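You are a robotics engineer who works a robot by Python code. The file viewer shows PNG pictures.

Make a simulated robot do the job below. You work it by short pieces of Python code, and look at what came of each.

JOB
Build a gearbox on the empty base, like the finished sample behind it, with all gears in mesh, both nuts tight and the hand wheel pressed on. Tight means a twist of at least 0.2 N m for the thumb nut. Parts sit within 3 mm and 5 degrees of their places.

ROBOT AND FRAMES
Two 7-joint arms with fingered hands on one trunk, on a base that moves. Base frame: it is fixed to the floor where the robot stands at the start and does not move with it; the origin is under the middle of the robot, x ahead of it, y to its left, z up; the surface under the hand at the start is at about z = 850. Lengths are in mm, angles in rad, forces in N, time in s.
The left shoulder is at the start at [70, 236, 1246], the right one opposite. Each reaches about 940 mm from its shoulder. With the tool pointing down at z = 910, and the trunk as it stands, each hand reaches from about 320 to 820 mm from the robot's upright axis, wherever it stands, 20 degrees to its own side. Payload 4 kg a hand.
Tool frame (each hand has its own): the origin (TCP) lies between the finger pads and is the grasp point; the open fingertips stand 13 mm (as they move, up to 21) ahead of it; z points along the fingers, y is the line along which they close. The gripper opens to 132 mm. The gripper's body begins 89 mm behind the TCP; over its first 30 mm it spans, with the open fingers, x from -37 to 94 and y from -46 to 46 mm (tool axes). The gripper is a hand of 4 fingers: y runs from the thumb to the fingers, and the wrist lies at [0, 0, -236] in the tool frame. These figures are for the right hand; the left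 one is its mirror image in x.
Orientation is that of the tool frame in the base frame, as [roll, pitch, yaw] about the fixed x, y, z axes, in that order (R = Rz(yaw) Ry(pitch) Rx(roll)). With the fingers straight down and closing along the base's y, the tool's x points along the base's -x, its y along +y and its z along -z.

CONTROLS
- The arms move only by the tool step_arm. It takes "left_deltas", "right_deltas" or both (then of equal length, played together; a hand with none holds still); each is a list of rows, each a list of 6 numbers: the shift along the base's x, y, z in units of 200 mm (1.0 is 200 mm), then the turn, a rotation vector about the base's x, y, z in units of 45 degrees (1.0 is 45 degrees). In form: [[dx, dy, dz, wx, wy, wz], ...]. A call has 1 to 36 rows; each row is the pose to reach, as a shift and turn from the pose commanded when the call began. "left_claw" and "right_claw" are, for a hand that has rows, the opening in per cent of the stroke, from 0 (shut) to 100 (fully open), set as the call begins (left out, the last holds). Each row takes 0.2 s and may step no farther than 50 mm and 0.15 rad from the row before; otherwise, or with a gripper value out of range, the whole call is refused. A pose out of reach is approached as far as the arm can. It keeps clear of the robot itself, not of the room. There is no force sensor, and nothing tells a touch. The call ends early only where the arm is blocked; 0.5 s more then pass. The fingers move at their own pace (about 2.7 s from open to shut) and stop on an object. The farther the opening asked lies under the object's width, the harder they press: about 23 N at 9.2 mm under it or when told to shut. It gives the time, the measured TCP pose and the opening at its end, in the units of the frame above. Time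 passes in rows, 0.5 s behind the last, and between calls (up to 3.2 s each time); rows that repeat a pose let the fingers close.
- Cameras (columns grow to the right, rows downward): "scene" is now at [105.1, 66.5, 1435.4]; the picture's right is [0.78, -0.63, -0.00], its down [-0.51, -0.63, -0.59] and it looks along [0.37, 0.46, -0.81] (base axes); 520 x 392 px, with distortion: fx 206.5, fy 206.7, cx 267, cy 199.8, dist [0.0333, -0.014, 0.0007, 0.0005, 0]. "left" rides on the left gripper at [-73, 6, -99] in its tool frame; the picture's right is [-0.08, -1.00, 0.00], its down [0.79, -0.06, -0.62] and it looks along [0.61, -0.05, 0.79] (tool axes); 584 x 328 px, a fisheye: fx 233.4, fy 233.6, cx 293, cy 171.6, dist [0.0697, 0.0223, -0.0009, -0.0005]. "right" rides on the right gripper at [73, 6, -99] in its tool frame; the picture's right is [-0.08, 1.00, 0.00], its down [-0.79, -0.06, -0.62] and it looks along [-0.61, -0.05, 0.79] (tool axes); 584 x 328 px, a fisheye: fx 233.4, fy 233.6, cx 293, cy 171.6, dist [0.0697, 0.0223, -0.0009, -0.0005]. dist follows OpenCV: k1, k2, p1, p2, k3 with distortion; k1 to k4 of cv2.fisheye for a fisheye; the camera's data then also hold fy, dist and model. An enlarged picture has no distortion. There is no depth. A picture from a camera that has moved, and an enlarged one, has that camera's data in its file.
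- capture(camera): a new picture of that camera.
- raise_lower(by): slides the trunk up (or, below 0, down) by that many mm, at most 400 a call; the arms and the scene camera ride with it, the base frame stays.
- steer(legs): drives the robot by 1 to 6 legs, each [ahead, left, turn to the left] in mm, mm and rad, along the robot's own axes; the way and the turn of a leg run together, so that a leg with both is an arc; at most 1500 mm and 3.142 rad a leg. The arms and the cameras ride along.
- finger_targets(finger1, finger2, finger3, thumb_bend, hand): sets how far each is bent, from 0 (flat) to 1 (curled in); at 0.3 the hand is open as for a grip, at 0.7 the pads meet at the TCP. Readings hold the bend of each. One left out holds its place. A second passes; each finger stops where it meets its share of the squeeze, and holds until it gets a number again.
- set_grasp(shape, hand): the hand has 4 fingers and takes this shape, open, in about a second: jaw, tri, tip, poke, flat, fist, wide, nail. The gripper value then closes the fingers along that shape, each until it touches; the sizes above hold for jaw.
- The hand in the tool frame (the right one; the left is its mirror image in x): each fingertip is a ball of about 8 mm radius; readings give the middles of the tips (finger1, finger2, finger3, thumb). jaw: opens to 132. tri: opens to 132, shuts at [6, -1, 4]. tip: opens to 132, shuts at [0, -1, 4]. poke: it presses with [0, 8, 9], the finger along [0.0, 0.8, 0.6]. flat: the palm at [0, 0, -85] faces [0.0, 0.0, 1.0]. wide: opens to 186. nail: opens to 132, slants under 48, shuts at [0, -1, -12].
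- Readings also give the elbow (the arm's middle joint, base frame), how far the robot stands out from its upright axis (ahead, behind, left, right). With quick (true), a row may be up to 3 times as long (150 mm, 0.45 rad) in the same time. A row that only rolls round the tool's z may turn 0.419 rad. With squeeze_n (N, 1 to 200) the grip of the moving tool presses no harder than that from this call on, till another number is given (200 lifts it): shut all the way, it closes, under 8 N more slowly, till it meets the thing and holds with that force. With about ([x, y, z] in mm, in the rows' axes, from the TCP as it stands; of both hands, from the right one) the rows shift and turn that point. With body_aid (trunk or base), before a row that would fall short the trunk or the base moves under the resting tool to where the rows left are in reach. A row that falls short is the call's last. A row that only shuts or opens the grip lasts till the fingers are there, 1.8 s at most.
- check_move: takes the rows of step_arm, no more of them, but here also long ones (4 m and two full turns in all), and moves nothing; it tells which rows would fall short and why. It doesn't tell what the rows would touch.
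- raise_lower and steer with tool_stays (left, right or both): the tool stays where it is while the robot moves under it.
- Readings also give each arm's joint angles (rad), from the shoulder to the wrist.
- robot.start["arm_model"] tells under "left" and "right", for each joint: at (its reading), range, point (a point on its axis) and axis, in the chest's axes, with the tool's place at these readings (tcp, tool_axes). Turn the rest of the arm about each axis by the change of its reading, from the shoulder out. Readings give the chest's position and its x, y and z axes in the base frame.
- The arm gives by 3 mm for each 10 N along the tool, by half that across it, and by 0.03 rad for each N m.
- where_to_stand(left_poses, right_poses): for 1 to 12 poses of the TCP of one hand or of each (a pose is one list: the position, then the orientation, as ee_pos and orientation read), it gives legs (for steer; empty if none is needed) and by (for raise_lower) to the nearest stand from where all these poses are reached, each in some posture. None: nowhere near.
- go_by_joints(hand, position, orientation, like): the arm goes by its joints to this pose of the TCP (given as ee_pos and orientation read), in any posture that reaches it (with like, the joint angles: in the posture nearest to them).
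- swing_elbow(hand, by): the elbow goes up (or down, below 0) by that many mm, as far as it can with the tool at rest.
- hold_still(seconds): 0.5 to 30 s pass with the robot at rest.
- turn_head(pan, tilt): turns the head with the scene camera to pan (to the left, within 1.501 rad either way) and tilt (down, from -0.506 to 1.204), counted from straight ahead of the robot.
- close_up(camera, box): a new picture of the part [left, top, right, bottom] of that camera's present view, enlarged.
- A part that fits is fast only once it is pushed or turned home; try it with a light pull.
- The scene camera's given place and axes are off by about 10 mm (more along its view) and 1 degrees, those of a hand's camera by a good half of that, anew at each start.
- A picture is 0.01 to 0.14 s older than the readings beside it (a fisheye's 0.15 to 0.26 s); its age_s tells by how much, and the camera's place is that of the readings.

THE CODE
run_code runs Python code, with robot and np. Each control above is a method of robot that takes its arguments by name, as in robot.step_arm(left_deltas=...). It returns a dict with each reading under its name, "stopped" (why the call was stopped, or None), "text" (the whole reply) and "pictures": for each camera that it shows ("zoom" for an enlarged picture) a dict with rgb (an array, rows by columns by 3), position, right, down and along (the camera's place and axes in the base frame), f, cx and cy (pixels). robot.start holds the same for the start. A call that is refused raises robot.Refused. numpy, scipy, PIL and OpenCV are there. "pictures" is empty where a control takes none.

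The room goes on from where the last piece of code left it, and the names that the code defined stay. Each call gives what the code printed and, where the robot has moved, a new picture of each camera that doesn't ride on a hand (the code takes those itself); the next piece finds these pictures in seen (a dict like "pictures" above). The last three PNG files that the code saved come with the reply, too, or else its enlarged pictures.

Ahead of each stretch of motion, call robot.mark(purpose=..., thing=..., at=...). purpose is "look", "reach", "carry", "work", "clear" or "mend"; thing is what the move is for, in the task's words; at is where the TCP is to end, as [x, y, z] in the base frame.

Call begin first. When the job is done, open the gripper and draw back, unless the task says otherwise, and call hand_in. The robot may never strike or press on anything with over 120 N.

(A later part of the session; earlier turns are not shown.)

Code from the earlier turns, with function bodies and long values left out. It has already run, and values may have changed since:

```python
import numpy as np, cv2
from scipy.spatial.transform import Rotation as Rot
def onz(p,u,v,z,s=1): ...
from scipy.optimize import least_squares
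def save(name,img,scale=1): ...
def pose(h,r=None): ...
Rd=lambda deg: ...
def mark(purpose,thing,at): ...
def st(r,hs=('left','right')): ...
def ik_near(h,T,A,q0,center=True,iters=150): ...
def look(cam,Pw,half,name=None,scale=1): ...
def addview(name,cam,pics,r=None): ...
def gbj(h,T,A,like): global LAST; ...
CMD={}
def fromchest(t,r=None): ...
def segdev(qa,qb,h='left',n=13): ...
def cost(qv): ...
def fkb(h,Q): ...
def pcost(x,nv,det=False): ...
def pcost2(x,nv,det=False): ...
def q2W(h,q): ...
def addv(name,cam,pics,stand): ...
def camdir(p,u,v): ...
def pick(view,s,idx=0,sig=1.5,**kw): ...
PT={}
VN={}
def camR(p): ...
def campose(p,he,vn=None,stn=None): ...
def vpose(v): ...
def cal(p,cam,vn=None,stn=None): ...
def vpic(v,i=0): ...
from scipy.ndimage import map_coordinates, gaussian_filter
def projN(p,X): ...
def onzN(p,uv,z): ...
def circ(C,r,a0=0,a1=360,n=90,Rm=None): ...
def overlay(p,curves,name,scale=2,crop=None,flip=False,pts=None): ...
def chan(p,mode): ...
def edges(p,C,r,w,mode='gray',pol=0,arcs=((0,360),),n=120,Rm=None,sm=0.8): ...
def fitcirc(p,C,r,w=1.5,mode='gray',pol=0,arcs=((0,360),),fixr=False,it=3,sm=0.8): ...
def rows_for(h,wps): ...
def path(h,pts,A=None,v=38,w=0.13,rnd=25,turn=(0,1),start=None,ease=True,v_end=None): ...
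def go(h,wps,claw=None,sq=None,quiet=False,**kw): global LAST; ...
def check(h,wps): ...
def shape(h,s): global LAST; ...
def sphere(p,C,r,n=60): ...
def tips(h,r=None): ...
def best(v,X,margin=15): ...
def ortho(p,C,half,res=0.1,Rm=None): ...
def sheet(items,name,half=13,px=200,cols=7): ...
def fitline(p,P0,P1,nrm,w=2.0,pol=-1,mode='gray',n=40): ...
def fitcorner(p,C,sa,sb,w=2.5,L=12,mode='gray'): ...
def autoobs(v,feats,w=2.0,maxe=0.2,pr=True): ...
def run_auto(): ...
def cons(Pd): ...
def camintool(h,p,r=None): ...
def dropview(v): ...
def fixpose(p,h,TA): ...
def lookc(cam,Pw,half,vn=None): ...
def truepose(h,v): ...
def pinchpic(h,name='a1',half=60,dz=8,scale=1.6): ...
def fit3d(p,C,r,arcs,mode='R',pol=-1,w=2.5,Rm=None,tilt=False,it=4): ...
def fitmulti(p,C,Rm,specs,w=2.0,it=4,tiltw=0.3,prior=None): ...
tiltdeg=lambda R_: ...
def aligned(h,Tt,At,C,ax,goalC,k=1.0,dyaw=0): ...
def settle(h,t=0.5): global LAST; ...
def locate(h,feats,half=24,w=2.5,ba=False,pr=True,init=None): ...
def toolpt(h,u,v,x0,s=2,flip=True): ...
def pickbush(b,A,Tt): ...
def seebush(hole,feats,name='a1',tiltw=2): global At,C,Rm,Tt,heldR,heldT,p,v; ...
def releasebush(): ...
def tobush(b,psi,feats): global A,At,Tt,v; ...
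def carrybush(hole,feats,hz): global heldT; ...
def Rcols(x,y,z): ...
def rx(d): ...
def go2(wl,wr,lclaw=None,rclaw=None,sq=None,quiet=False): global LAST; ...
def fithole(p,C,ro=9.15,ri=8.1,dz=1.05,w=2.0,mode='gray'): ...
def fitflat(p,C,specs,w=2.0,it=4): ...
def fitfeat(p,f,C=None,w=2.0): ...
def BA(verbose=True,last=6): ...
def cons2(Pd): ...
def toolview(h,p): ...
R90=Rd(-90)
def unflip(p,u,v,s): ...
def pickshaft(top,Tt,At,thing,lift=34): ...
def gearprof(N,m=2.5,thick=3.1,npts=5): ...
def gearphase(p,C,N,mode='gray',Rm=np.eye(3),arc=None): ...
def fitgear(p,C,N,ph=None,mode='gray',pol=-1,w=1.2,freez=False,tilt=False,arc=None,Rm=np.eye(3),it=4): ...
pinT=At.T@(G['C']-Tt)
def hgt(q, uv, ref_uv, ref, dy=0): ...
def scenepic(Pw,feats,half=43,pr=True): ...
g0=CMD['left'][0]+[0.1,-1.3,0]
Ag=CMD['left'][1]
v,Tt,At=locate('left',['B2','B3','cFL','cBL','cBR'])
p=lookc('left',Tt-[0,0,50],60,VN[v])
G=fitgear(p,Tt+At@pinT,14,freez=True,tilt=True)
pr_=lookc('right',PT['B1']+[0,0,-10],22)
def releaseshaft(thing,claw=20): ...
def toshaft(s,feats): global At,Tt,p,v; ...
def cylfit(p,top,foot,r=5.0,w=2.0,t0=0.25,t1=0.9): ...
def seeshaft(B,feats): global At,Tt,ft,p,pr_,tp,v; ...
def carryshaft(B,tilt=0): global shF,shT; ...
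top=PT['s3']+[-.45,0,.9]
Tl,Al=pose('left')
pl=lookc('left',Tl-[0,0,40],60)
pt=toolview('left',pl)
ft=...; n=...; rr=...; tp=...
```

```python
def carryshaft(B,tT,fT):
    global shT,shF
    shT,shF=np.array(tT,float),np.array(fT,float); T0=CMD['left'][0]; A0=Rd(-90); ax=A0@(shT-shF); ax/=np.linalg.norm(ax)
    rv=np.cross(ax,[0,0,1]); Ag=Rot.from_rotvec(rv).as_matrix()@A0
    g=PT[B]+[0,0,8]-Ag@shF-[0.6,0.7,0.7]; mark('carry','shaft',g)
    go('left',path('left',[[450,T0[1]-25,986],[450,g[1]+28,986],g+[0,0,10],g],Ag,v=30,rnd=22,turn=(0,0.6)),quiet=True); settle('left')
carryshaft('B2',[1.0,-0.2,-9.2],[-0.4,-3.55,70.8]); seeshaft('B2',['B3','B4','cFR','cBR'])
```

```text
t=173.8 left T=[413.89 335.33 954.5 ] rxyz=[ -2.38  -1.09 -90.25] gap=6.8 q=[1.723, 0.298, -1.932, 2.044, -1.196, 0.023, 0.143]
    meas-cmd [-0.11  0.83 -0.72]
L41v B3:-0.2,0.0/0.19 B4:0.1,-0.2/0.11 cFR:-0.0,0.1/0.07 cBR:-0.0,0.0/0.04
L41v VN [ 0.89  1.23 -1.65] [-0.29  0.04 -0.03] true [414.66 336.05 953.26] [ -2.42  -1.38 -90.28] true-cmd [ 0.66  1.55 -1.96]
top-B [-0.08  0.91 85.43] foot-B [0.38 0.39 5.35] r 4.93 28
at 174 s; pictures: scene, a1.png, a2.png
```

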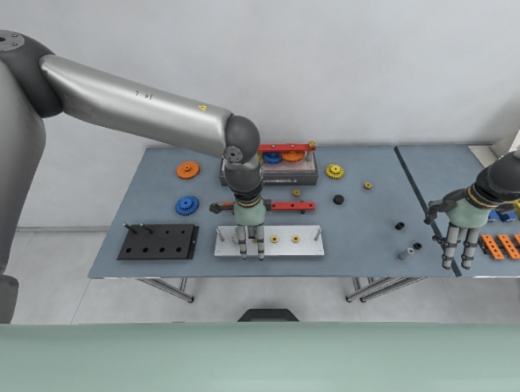

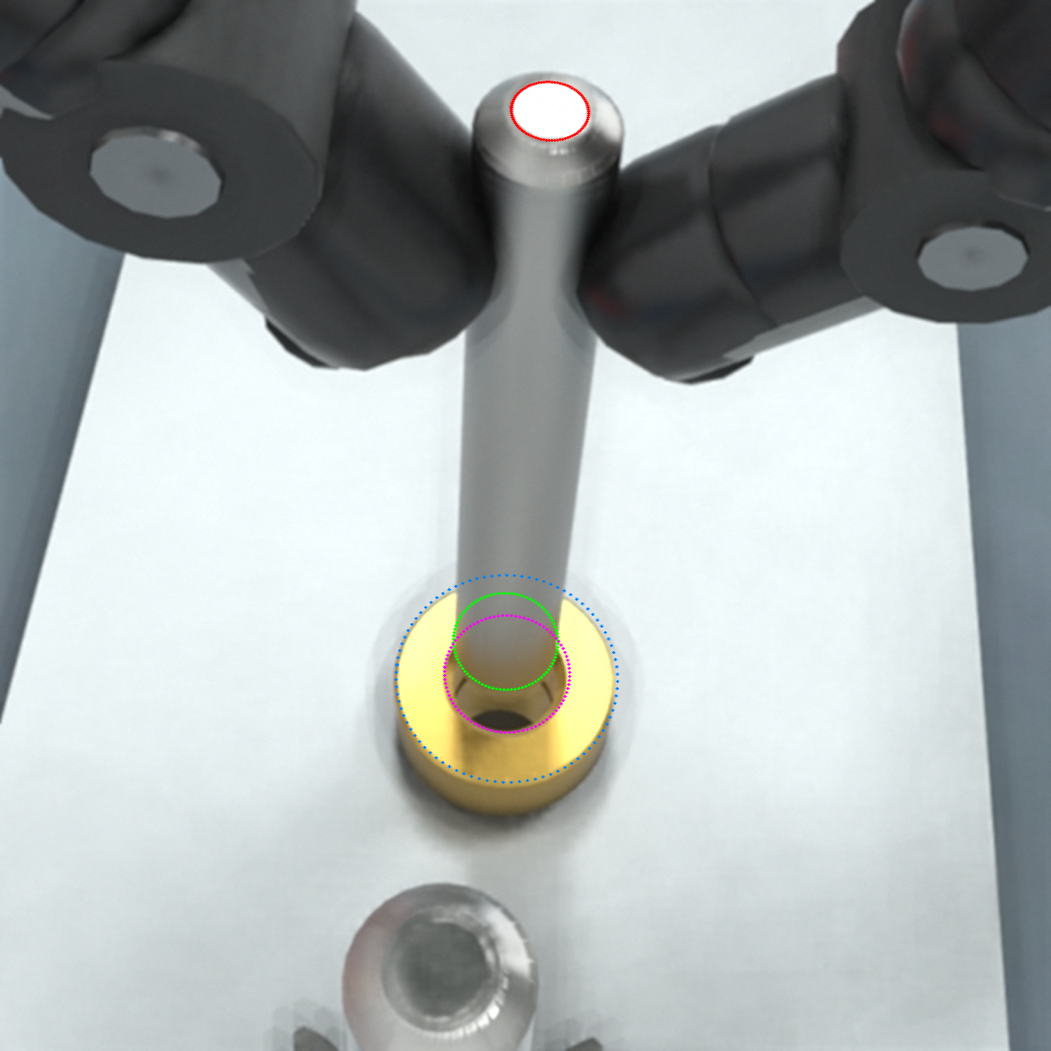

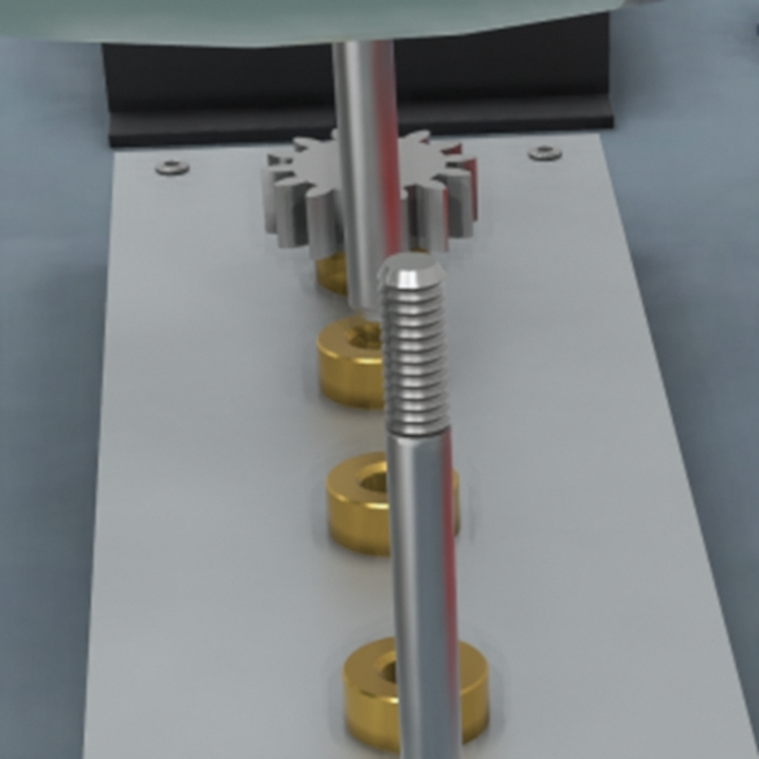

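```python
def insertshaft(B,d,depth):
    g0=CMD['left'][0]+[d[0],d[1],0]; Ag=CMD['left'][1]; mark('work','shaft',g0-[0,0,depth])
    zs=[2,4.5,7.5,11,15,19,23]; zs=[z for z in zs if z<depth-2]+[depth-1.5,depth]
    go('left',[(g0-[0,0,z],Ag) for z in zs])
    pl=lookc('left',PT[B]+[0,0,20],60); save('a0',pl['rgb'][::-1,::-1],1.1)
dropview(v); insertshaft('B2',(-0.3,-0.2),25.5)
```

```text
t=175.9 left T=[413.5  334.96 929.8 ] rxyz=[ -2.38  -1.09 -90.25] gap=7.2 q=[1.676, 0.286, -1.963, 2.012, -1.173, -0.024, 0.122]
    meas-cmd [-0.2   0.66  0.08] [-0.09 -0.01 -0.27]
at 176 s; pictures: scene, a0.png
```

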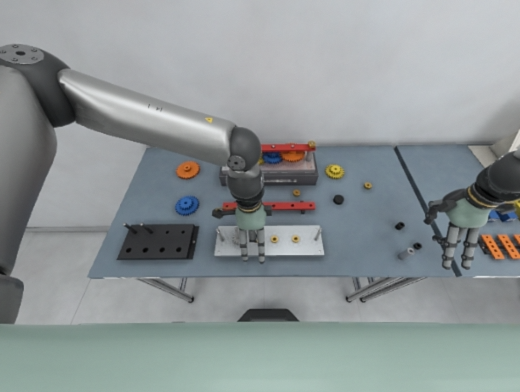

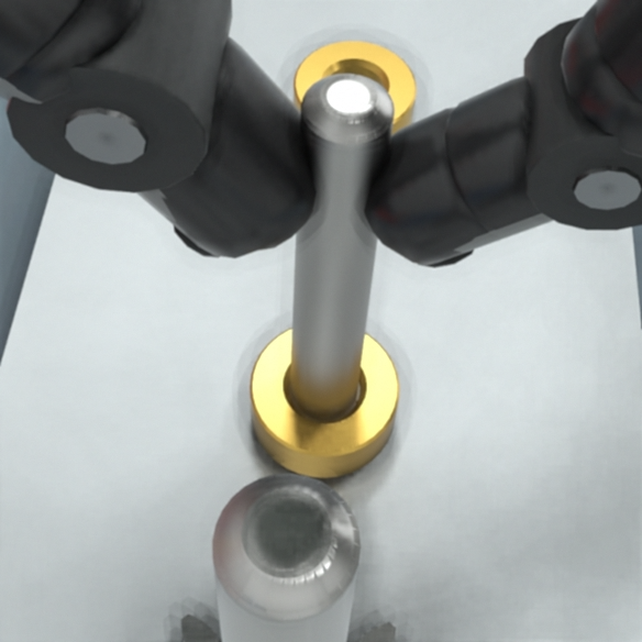

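```python
releaseshaft('shaft'); toshaft('s2',['cBL','B3','blue','orange'])
```

```text
t=182.2 left T=[445.42 680.76 953.1 ] rxyz=[  0.03  -0.06 -89.96] gap=27.0 q=[1.888, 1.218, -2.162, 2.044, -1.258, -0.037, -0.782]
    meas-cmd [ 2.51  0.73 -0.36]
L42v cBL:0.1,0.0/0.04 B3:-0.0,-0.0/0.06 blue:-0.0,-0.1/0.12 orange:-0.0,0.0/0.08
L42v VN [-2.57 -0.67 -0.31] [ 0.11 -0.24  0.12] true [443.46 680.31 952.66] [  0.28   0.06 -89.84] true-cmd [ 0.56  0.28 -0.8 ]
at 182 s; pictures: scene, a1.png
```

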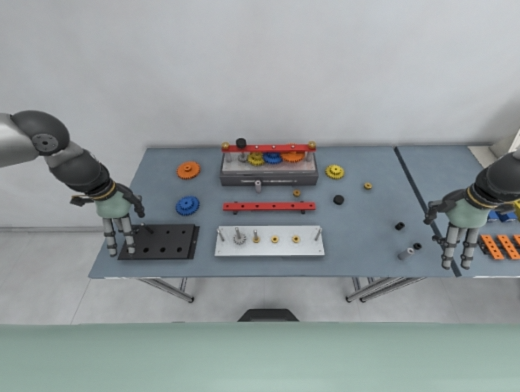

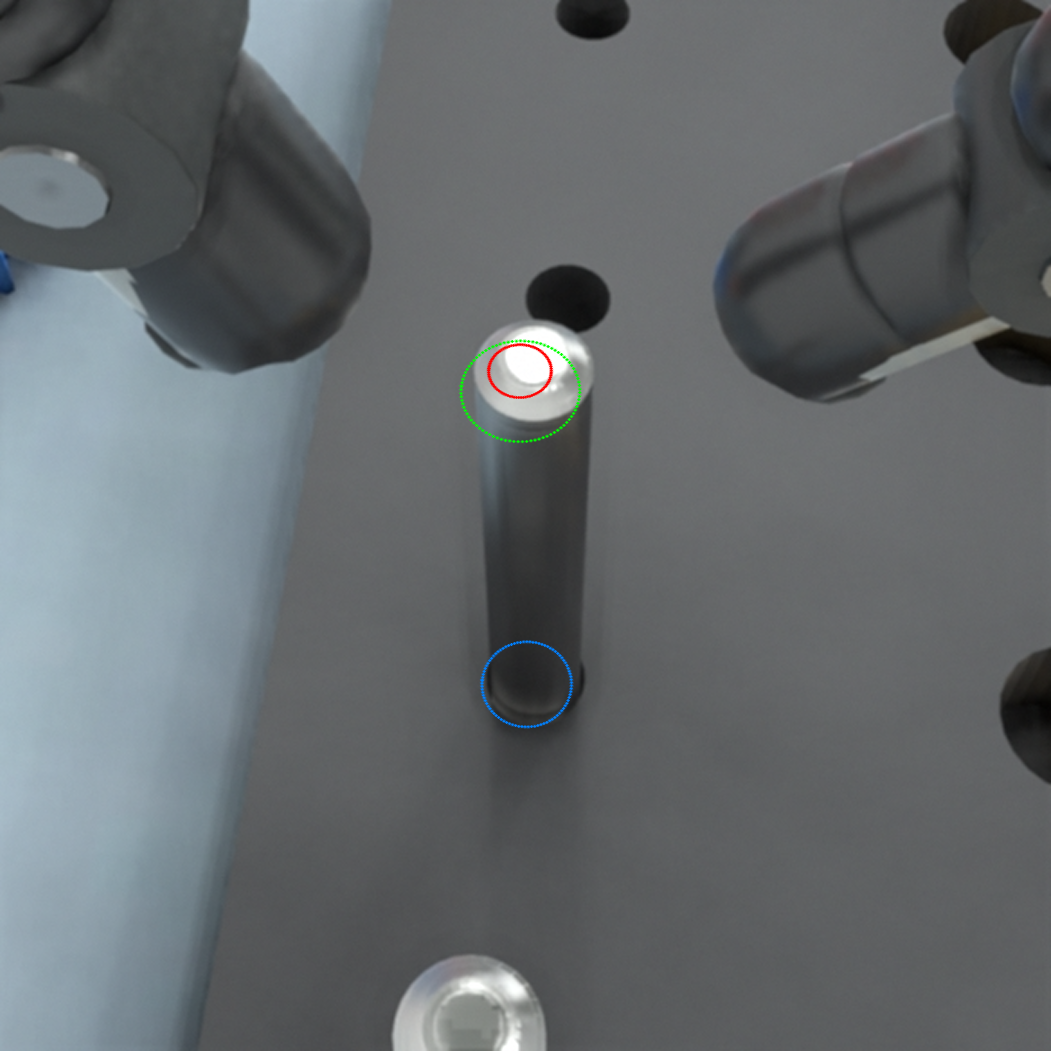

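```python
top=PT['s2']+[-1.15,-0.4,1.3]
g=pickshaft(top,Tt,At,'shaft',lift=30)
Tl,Al=pose('left')
pl=lookc('left',Tl-[0,0,40],60); pt=toolview('left',pl)
tp=R90@np.array([0.8,-1.5,-9]); ft=R90@np.array([0.8,-4,71])
for w in (5,2,1): tp,ft,rr,n=cylfit(pt,tp,ft,w=w)
print(R90.T@tp,R90.T@ft,rr,n)
ax=(tp-ft)/80; Rm=Rot.from_rotvec(np.cross([0,0,1],ax)).as_matrix()
overlay(pt,[circ(tp,2.5,Rm=Rm),circ(ft+3*ax,5,Rm=Rm)],'a1',1.8,flip=True)
```

```text
t=185.4 left T=[443.22 679.57 928.1 ] rxyz=[  0.03  -0.06 -89.96] gap=7.4 q=[1.826, 1.206, -2.176, 2.018, -1.197, -0.075, -0.798]
    meas-cmd [ 1.49 -0.28 -0.46] [-0.06 -0.03  0.04]
t=186.9 left T=[441.72 680.15 957.5 ] rxyz=[  0.15  -0.06 -89.96] gap=7.3 q=[1.883, 1.23, -2.138, 2.056, -1.279, -0.037, -0.777]
    meas-cmd [-0.01  0.3  -1.06] [-0.06 -0.15  0.04]
[ 0.95  1.39 -8.91] [ 0.8  -3.98 71.  ] 4.95 28
at 187 s; pictures: scene, a1.png
```

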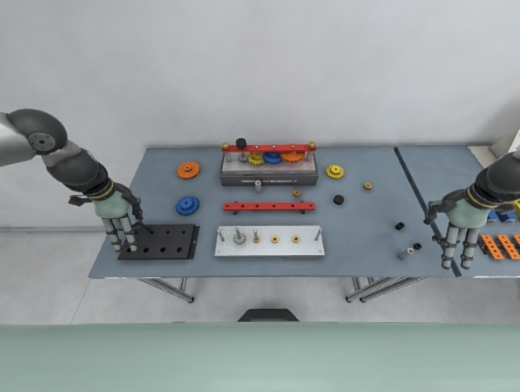

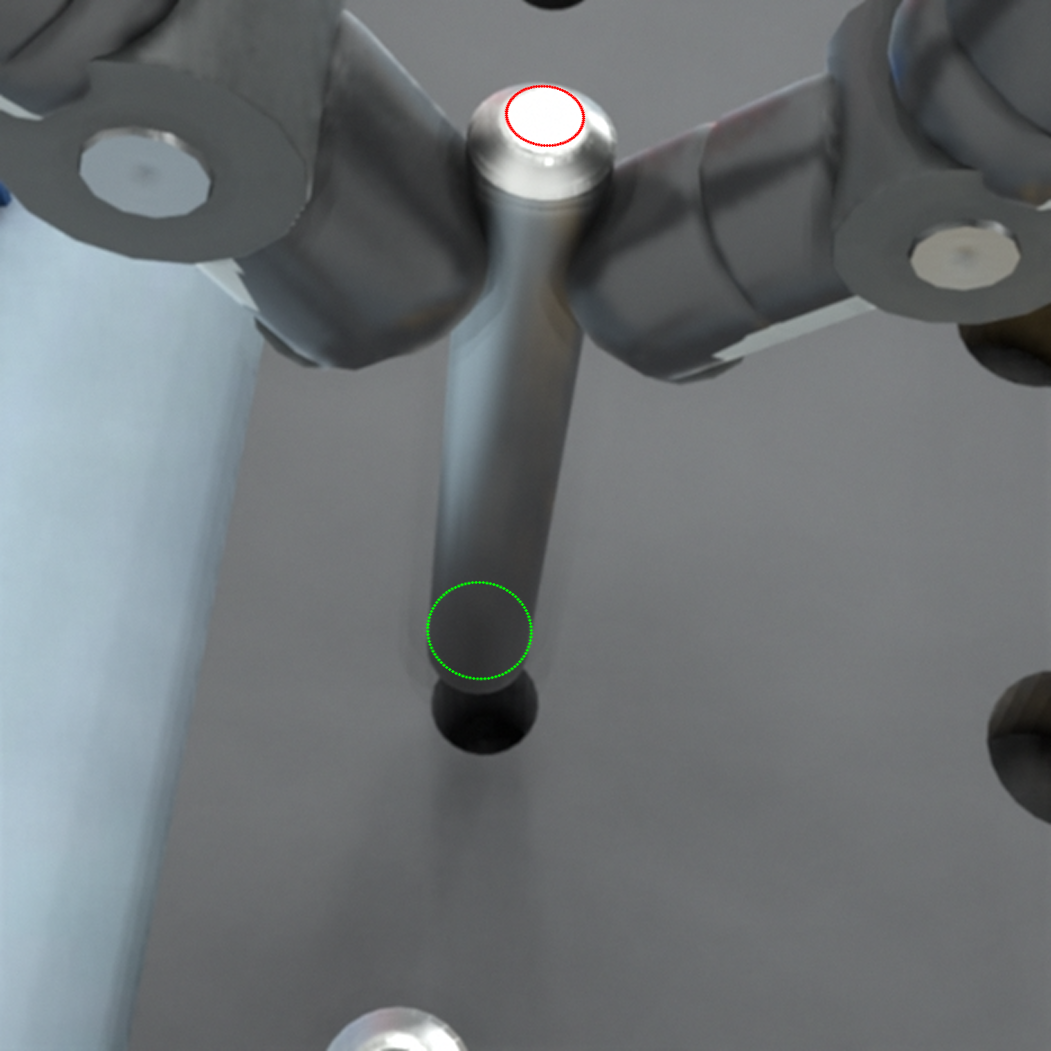

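```python
carryshaft('B3',R90.T@tp,R90.T@ft)
seeshaft('B3',['B4','cFR','cBR'])
```

```text
t=191.8 left T=[416.19 274.28 956.7 ] rxyz=[ -3.7   -0.17 -89.73] gap=6.8 q=[1.738, 0.106, -1.927, 1.888, -1.182, 0.115, 0.195]
    meas-cmd [ 0.52 -0.22  1.2 ]
L43v B4:-0.5,-1.1/0.23! cFR:-0.0,-0.0/0.04 cBR:-0.0,0.0/0.04
L43v VN [ 0.38 -0.03  0.13] [-0.   -0.03 -0.02] true [416.61 274.25 956.83] [ -3.67  -0.17 -89.75] true-cmd [ 0.94 -0.25  1.33]
top-B [ 0.53 -0.95 88.72] foot-B [ 0.85 -1.04  8.63] r 4.93 30
at 192 s; pictures: scene, a1.png, a2.png
```

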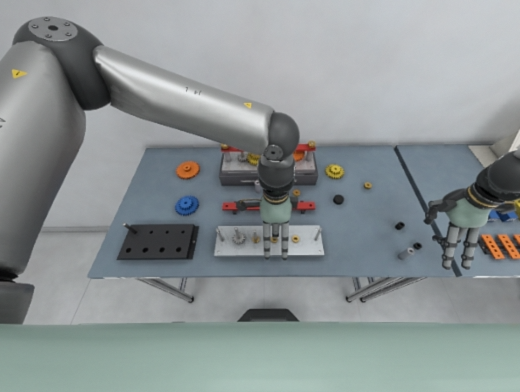

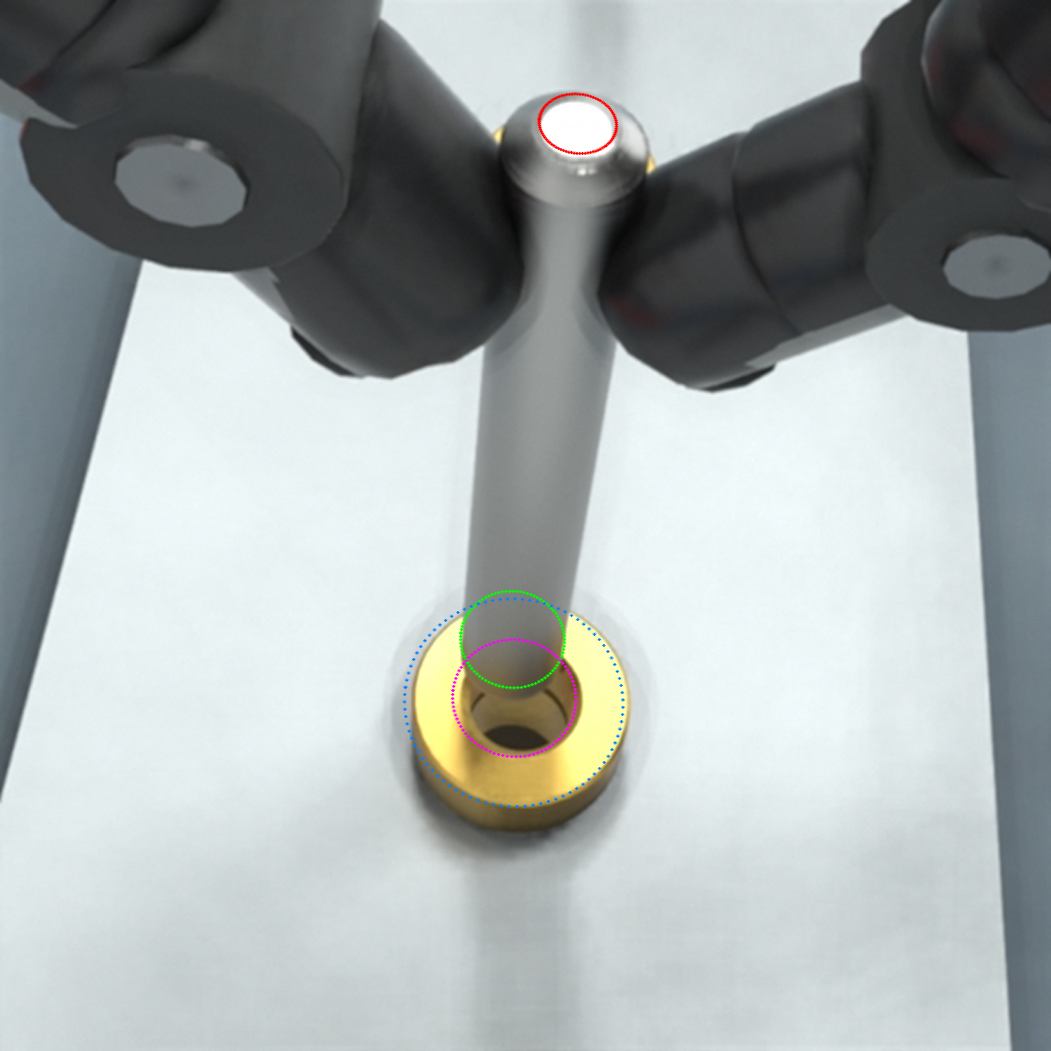

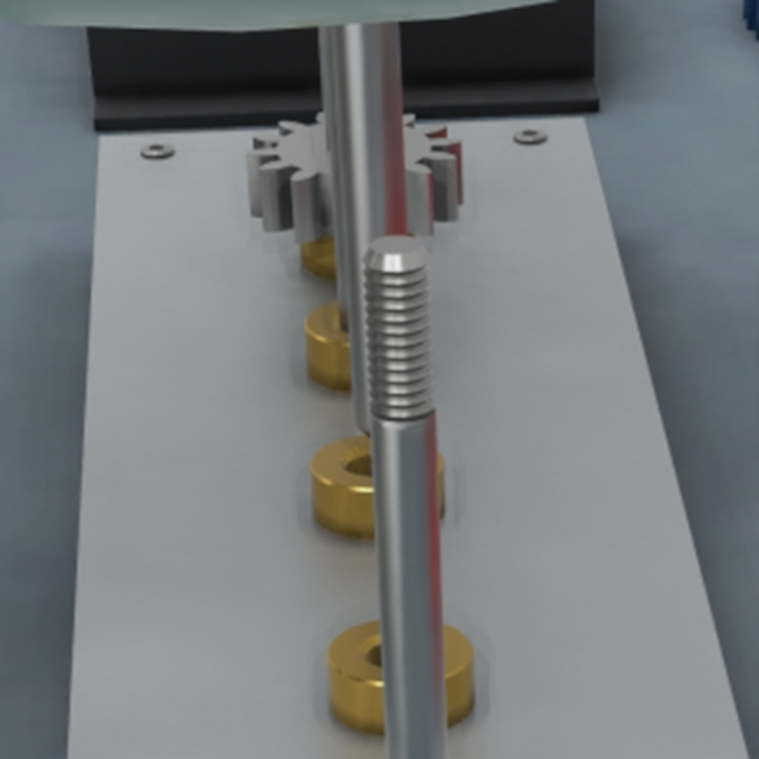

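```python
Cb,e_=fitflat(p,PT['B3']+[-.7,0,0],[(0,11,((-110,-40),(40,110)),'brass',-1)],w=1.5); print(Cb-PT['B3'],e_)
d=(Cb-ft)[:2]; print('corr',d)
d=np.array([np.clip(d[0],-1.8,0),0.8])
insertshaft('B3',d,8.6+20.2)
```

```text
[-0.74 -0.05  0.  ] 0.036182206615951173
corr [-1.6   0.99]
t=194.1 left T=[414.5  276.82 930.3 ] rxyz=[ -3.59  -0.29 -89.79] gap=7.3 q=[1.689, 0.099, -1.963, 1.864, -1.157, 0.065, 0.178]
    meas-cmd [0.43 1.52 3.6 ] [-0.18 -0.25  0.21]
at 194 s; pictures: scene, a0.png
```

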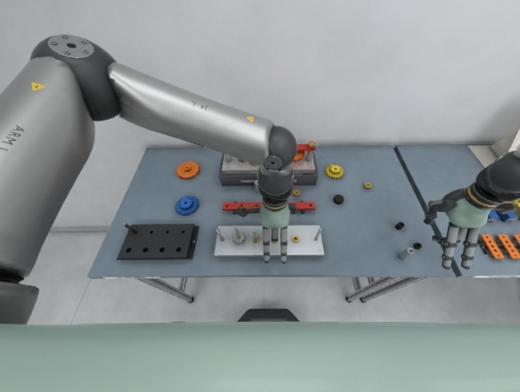

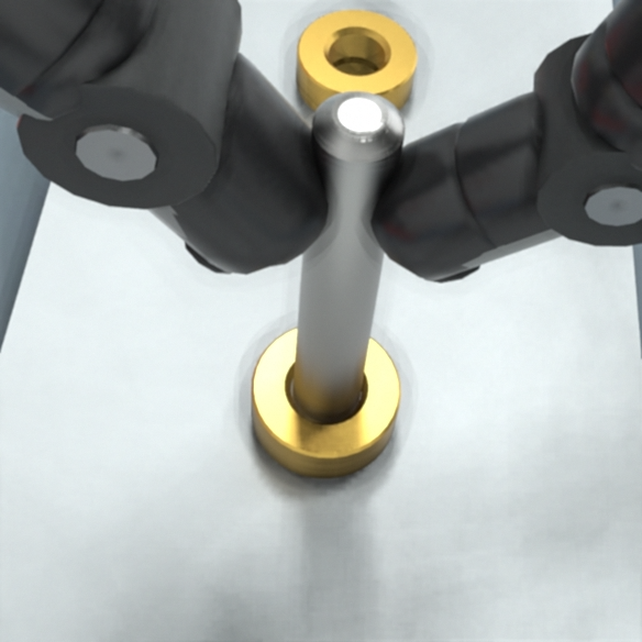

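```python
releaseshaft('shaft')
PT['s1']=np.array([444.7,732.4,934.7])
toshaft('s1',['cBL','blue','orange','B1'])
```

```text
t=200.8 left T=[443.9  732.75 952.4 ] rxyz=[ -0.09   0.11 -90.02] gap=26.8 q=[2.0, 1.299, -2.279, 1.963, -1.258, -0.009, -0.946]
    meas-cmd [ 2.    0.55 -2.3 ]
L44v cBL:-0.1,-0.0/0.09 blue:-0.4,-1.0/0.25! orange:-0.0,-0.0/0.13 B1:0.3,-1.0/0.14
L44v VN [0.09 0.45 0.89] [ 0.18  0.09 -0.25] true [443.48 733.51 953.03] [ -0.18   0.3  -90.27] true-cmd [ 1.58  1.31 -1.67]
at 201 s; pictures: scene, a1.png
```

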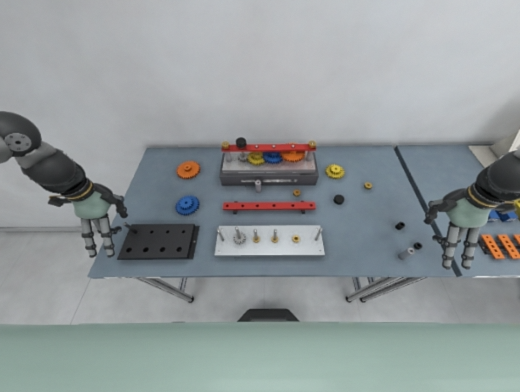

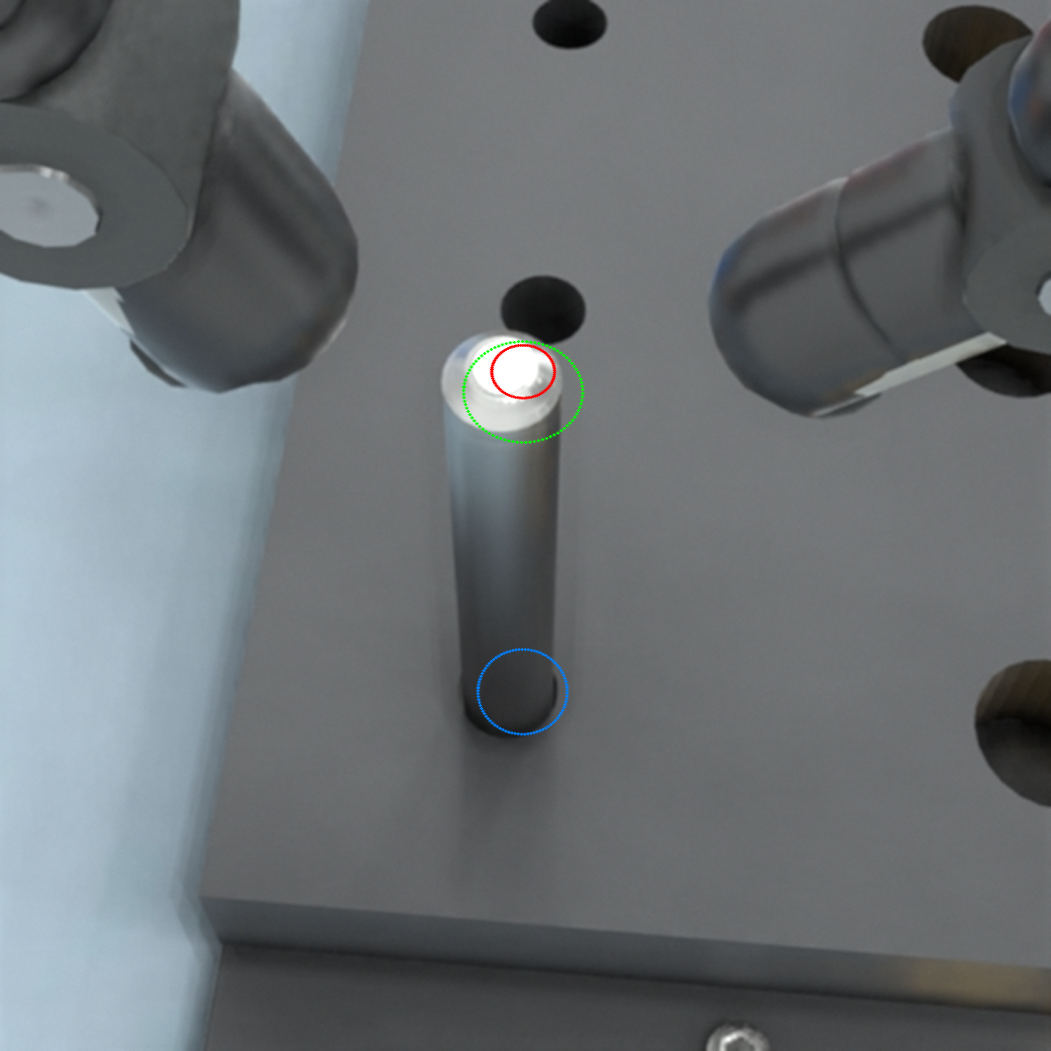

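```python
top=PT['s1']+[1.7,-0.4,0.6]
g=pickshaft(top,Tt,At,'shaft',lift=30)
Tl,Al=pose('left')
pl=lookc('left',Tl-[0,0,40],60); pt=toolview('left',pl)
tp=R90@np.array([0.8,-0.5,-9]); ft=R90@np.array([0.8,-4,71])
for w in (5,2,1): tp,ft,rr,n=cylfit(pt,tp,ft,w=w)
print(R90.T@tp,R90.T@ft,rr,n)
ax=(tp-ft)/80; Rm=Rot.from_rotvec(np.cross([0,0,1],ax)).as_matrix()
overlay(pt,[circ(tp,2.5,Rm=Rm),circ(ft+3*ax,5,Rm=Rm)],'a1',1.8,flip=True)
```

```text
t=204.2 left T=[443.09 731.69 928.7 ] rxyz=[ -0.09   0.11 -90.02] gap=6.4 q=[1.862, 1.293, -2.204, 1.934, -1.215, -0.051, -0.962]
    meas-cmd [ 0.59  0.65 -1.28] [ 0.11  0.09 -0.02]
t=205.8 left T=[441.71 732.77 958.1 ] rxyz=[ -0.09   0.11 -90.02] gap=6.4 q=[1.92, 1.321, -2.162, 1.967, -1.306, -0.021, -0.953]
    meas-cmd [-0.79  1.73 -1.88] [ 0.11  0.09 -0.02]
[ 0.86  1.28 -8.93] [ 0.82 -3.1  71.04] 5.025 29
at 206 s; pictures: scene, a1.png
```

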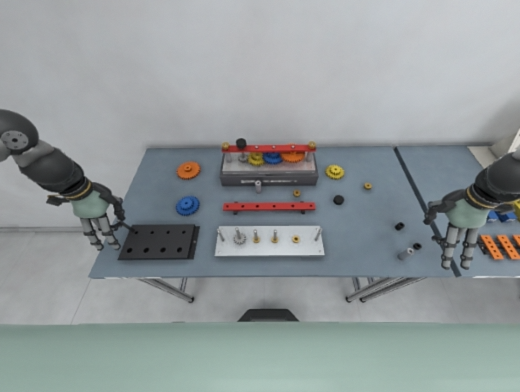

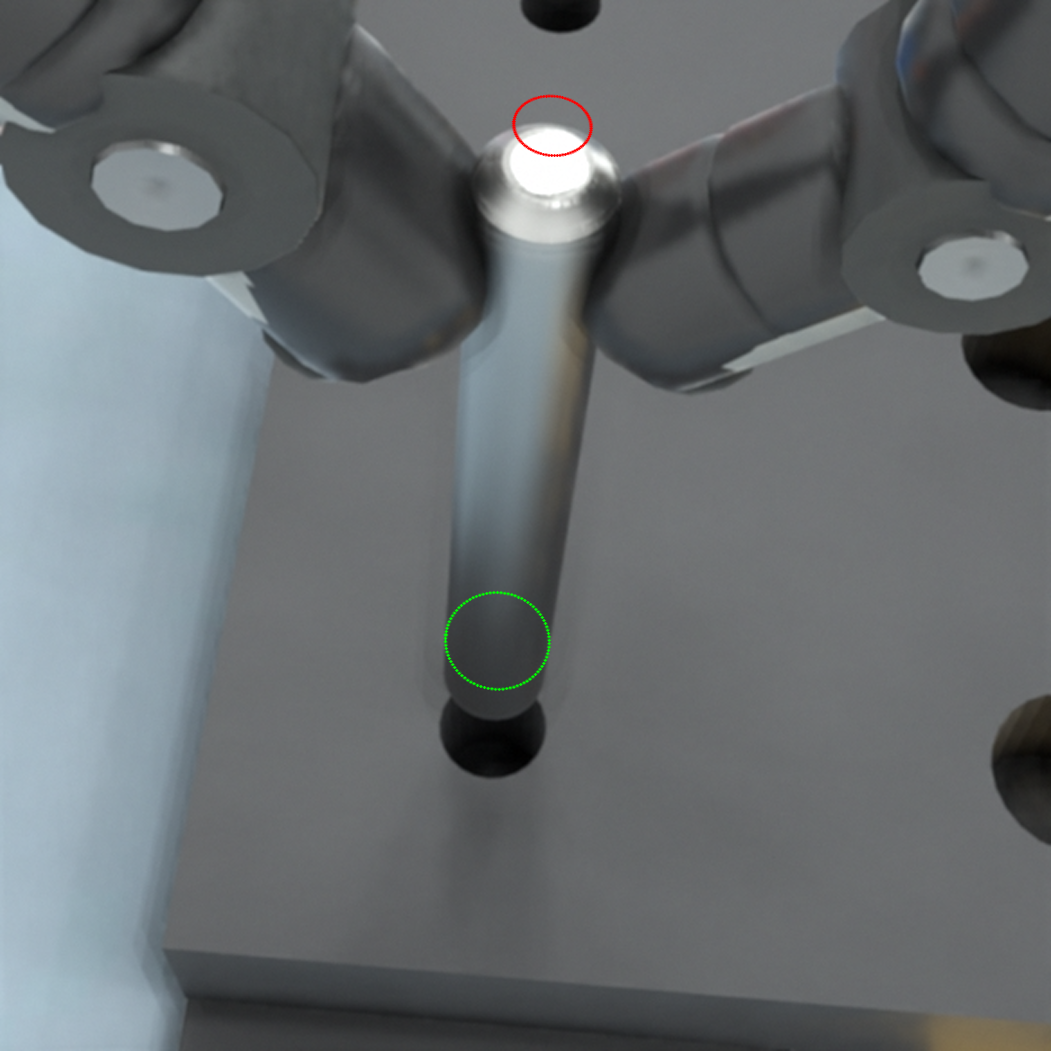

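```python
tp=R90@np.array([-0.9,1.2,-7.6]); ft=R90@np.array([-0.9,-3.1,72.4])
for w in (2,1): tp,ft,rr,n=cylfit(pt,tp,ft,w=w)
print(R90.T@tp,R90.T@ft,rr,n)
carryshaft('B4',R90.T@tp,R90.T@ft)
seeshaft('B4',['cFR','cBR','r6','r5'])
Cb,e_=fitflat(p,PT['B4'],[(0,11,((-110,-40),(40,110)),'brass',-1)],w=2); print(Cb-PT['B4'],e_,'corr',Cb-ft)
```

```text
[-0.9   1.21 -7.6 ] [-0.9  -3.2  72.39] 4.9 29
t=211.7 left T=[414.54 208.23 958.4 ] rxyz=[ -3.01  -0.17 -89.96] gap=6.3 q=[1.74, -0.077, -1.909, 1.726, -1.182, 0.161, 0.23]
    meas-cmd [-1.24  3.    1.54]
L45v cFR:-1.0,-0.6/0.43! cBR:-0.5,-0.9/0.59! r6:-0.1,-0.2/0.14 r5:-0.5,-0.3/0.14
L45v VN [-0.29  1.69  1.67] [ 0.09 -0.01 -0.15] true [414.05 210.08 959.95] [ -3.    -0.08 -90.11] true-cmd [-1.72  4.85  3.09]
top-B [-2.29  4.16 90.5 ] foot-B [-1.87  4.04 10.39] r 4.9 29
[-2.2   1.58  0.  ] 0.02059070923623363 corr [ -0.33  -2.46 -10.39]
at 212 s; pictures: scene, a1.png, a2.png
```

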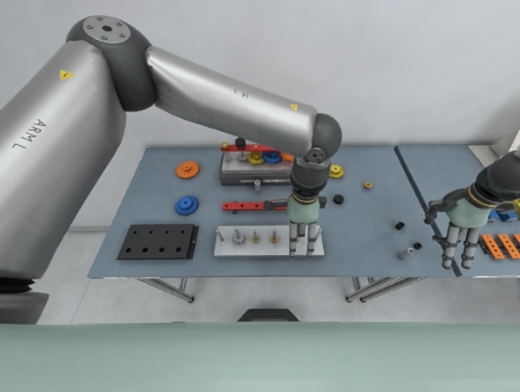

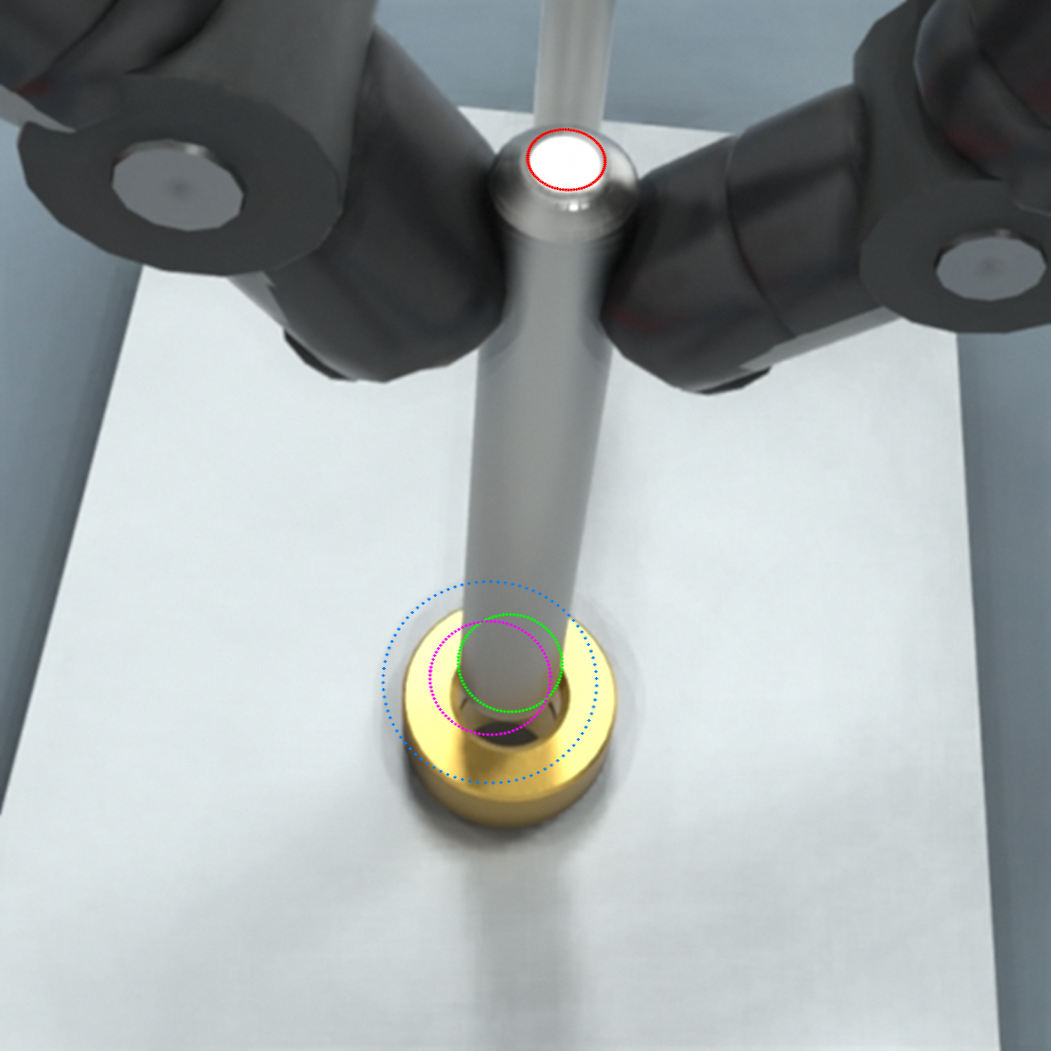

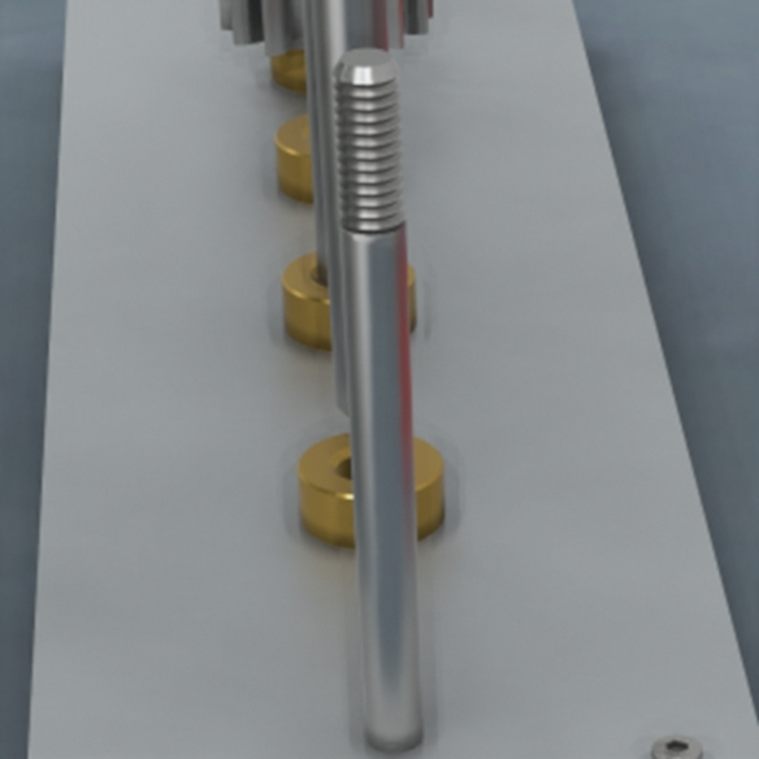

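```python
dropview(v)
insertshaft('B4',(-0.1,-2.0),9+18.7)
```

```text
t=213.7 left T=[415.66 202.76 932.5 ] rxyz=[ -3.01  -0.06 -89.96] gap=6.3 q=[1.691, -0.105, -1.948, 1.677, -1.157, 0.126, 0.209]
    meas-cmd [-0.02 -0.47  3.34] [-0.06 -0.14  0.04]
at 214 s; pictures: scene, a0.png
```

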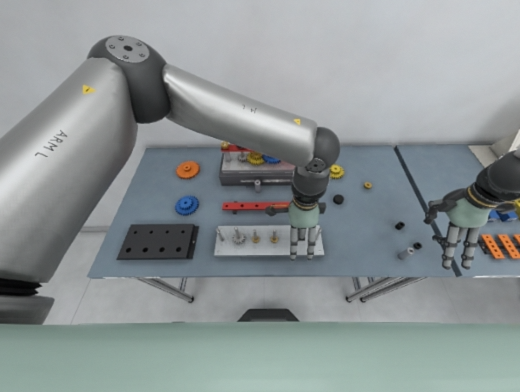

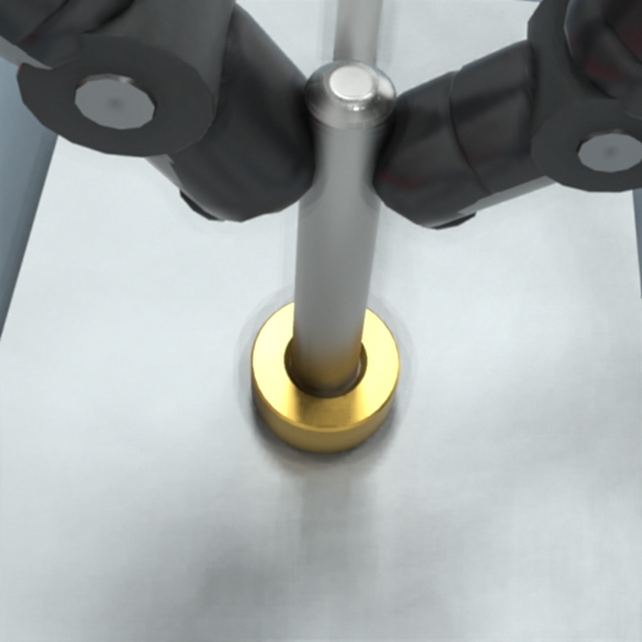

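```python
pl=robot.capture(camera='left')['pictures']['left']; pr0=robot.capture(camera='right')['pictures']['right']
save('a0',pl['rgb'][::-1,::-1],2); save('a1',pr0['rgb'][::-1,::-1],2)
ps=lookc('scene',[640,338,880],45); save('a2',ps['rgb'],1.5)
```

```text
at 214 s; pictures: a0.png, a1.png, a2.png
```

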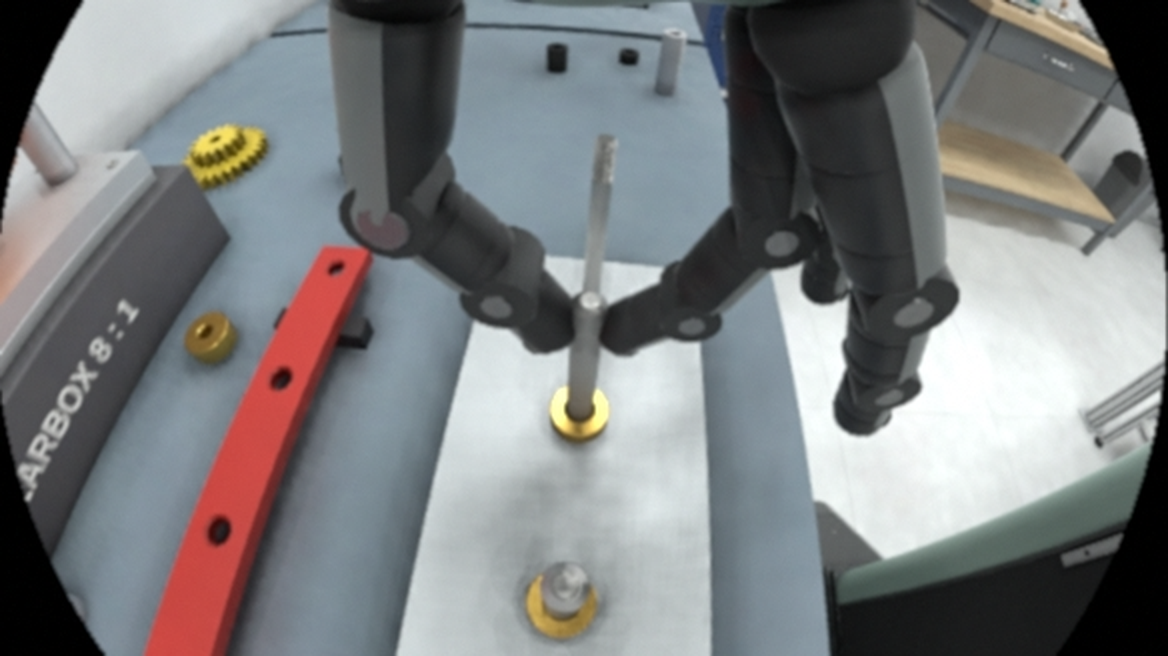

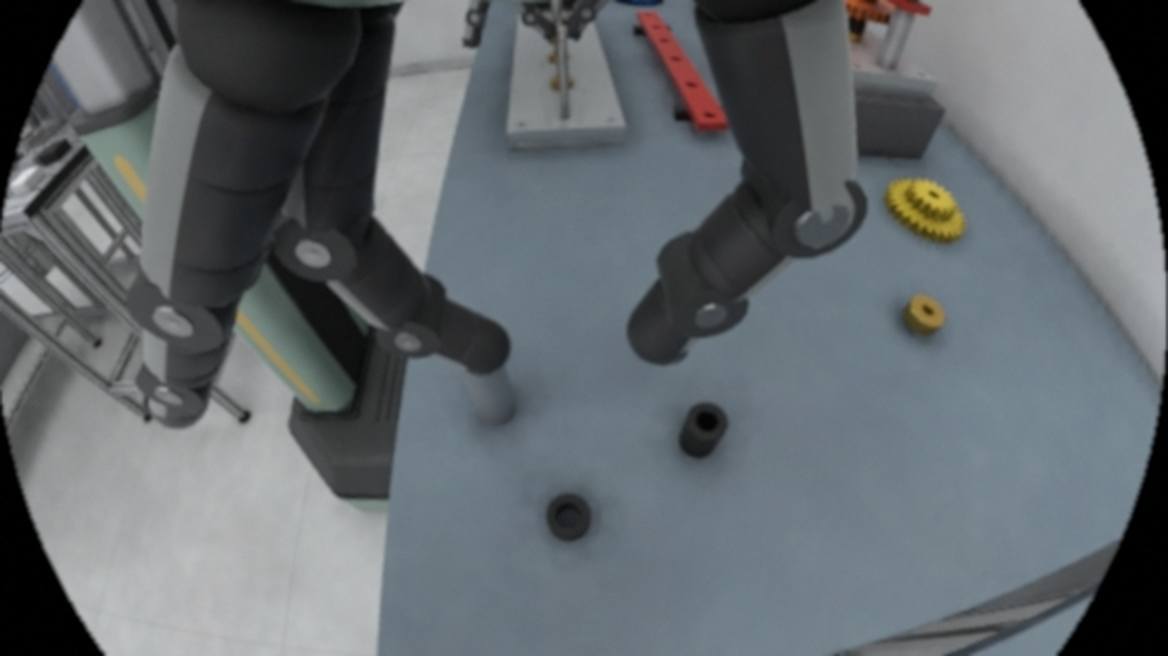

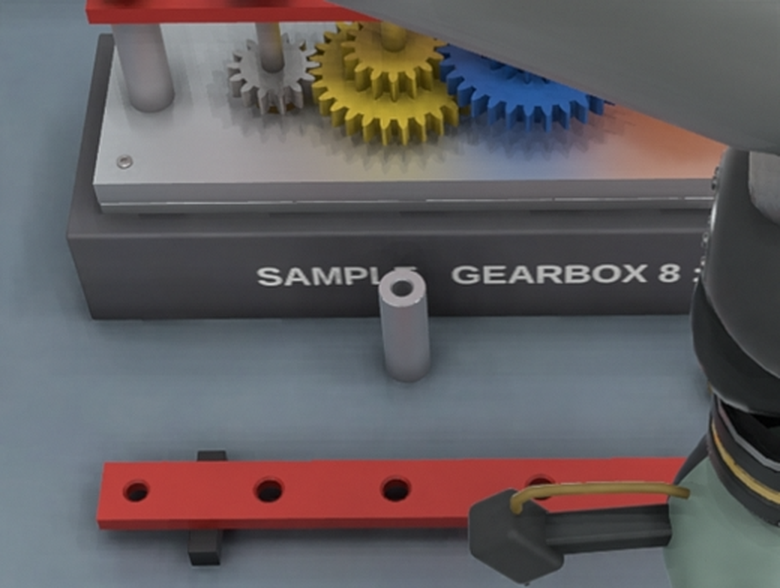

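```python
s=1.5
off=np.mean([PT[k]-onz(ps,u,v_,869.5,s) for k,u,v_ in (('r1',135,491),('r2',269,490),('r3',397,489))],0); print('scene off',off)
fb=onz(ps,407,381,851.5,s)+off; print('postB front foot',fb,' plinth front',onz(ps,407,316,851.5,s)+off)
for h_ in (48,50,52): print(h_,onz(ps,402,287,851.5+h_,s)+off)
vR,TtR,AtR=locate('right',['cFR','cBR','r6','yel'])
PR={}
for k,P_ in (('sp1',[401,-192,860]),('sp2',[472,-158,865]),('postA',[372,-133,870]),('nutA',[648,-95,860])):
    PR[k]=lookc('right',P_,30,VN[vR])
save('a1',np.vstack([np.hstack([PR['sp1']['rgb'][::-1,::-1],PR['sp2']['rgb'][::-1,::-1]]),np.hstack([PR['postA']['rgb'][::-1,::-1],PR['nutA']['rgb'][::-1,::-1]])]))
print(PR['sp1']['rgb'].shape)
PLs=lookc('left',[430,-160,870],50); save('a2',PLs['rgb'][::-1,::-1],1.5)
```

```text
scene off [-0.29 -0.2   0.  ]
postB front foot [612.7  331.91 851.5 ]  plinth front [648.93 332.73 851.5 ]
48 [627.63 332.04 899.5 ]
50 [626.04 331.9  901.5 ]
52 [624.45 331.76 903.5 ]
R46v cFR:0.0,-0.0/0.09 cBR:-0.0,0.0/0.06 r6:0.5,0.1/0.23! yel:-0.0,-0.0/0.03
R46v VN [ 2.8  -1.68  1.6 ] [-0.    0.01 -0.03] true [ 405.28 -159.06  970.6 ] [ -0.1    0.06 -89.76] true-cmd [0.28 0.94 5.6 ]
(584, 584, 3)
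at 214 s; pictures: a1.png, a2.png
```

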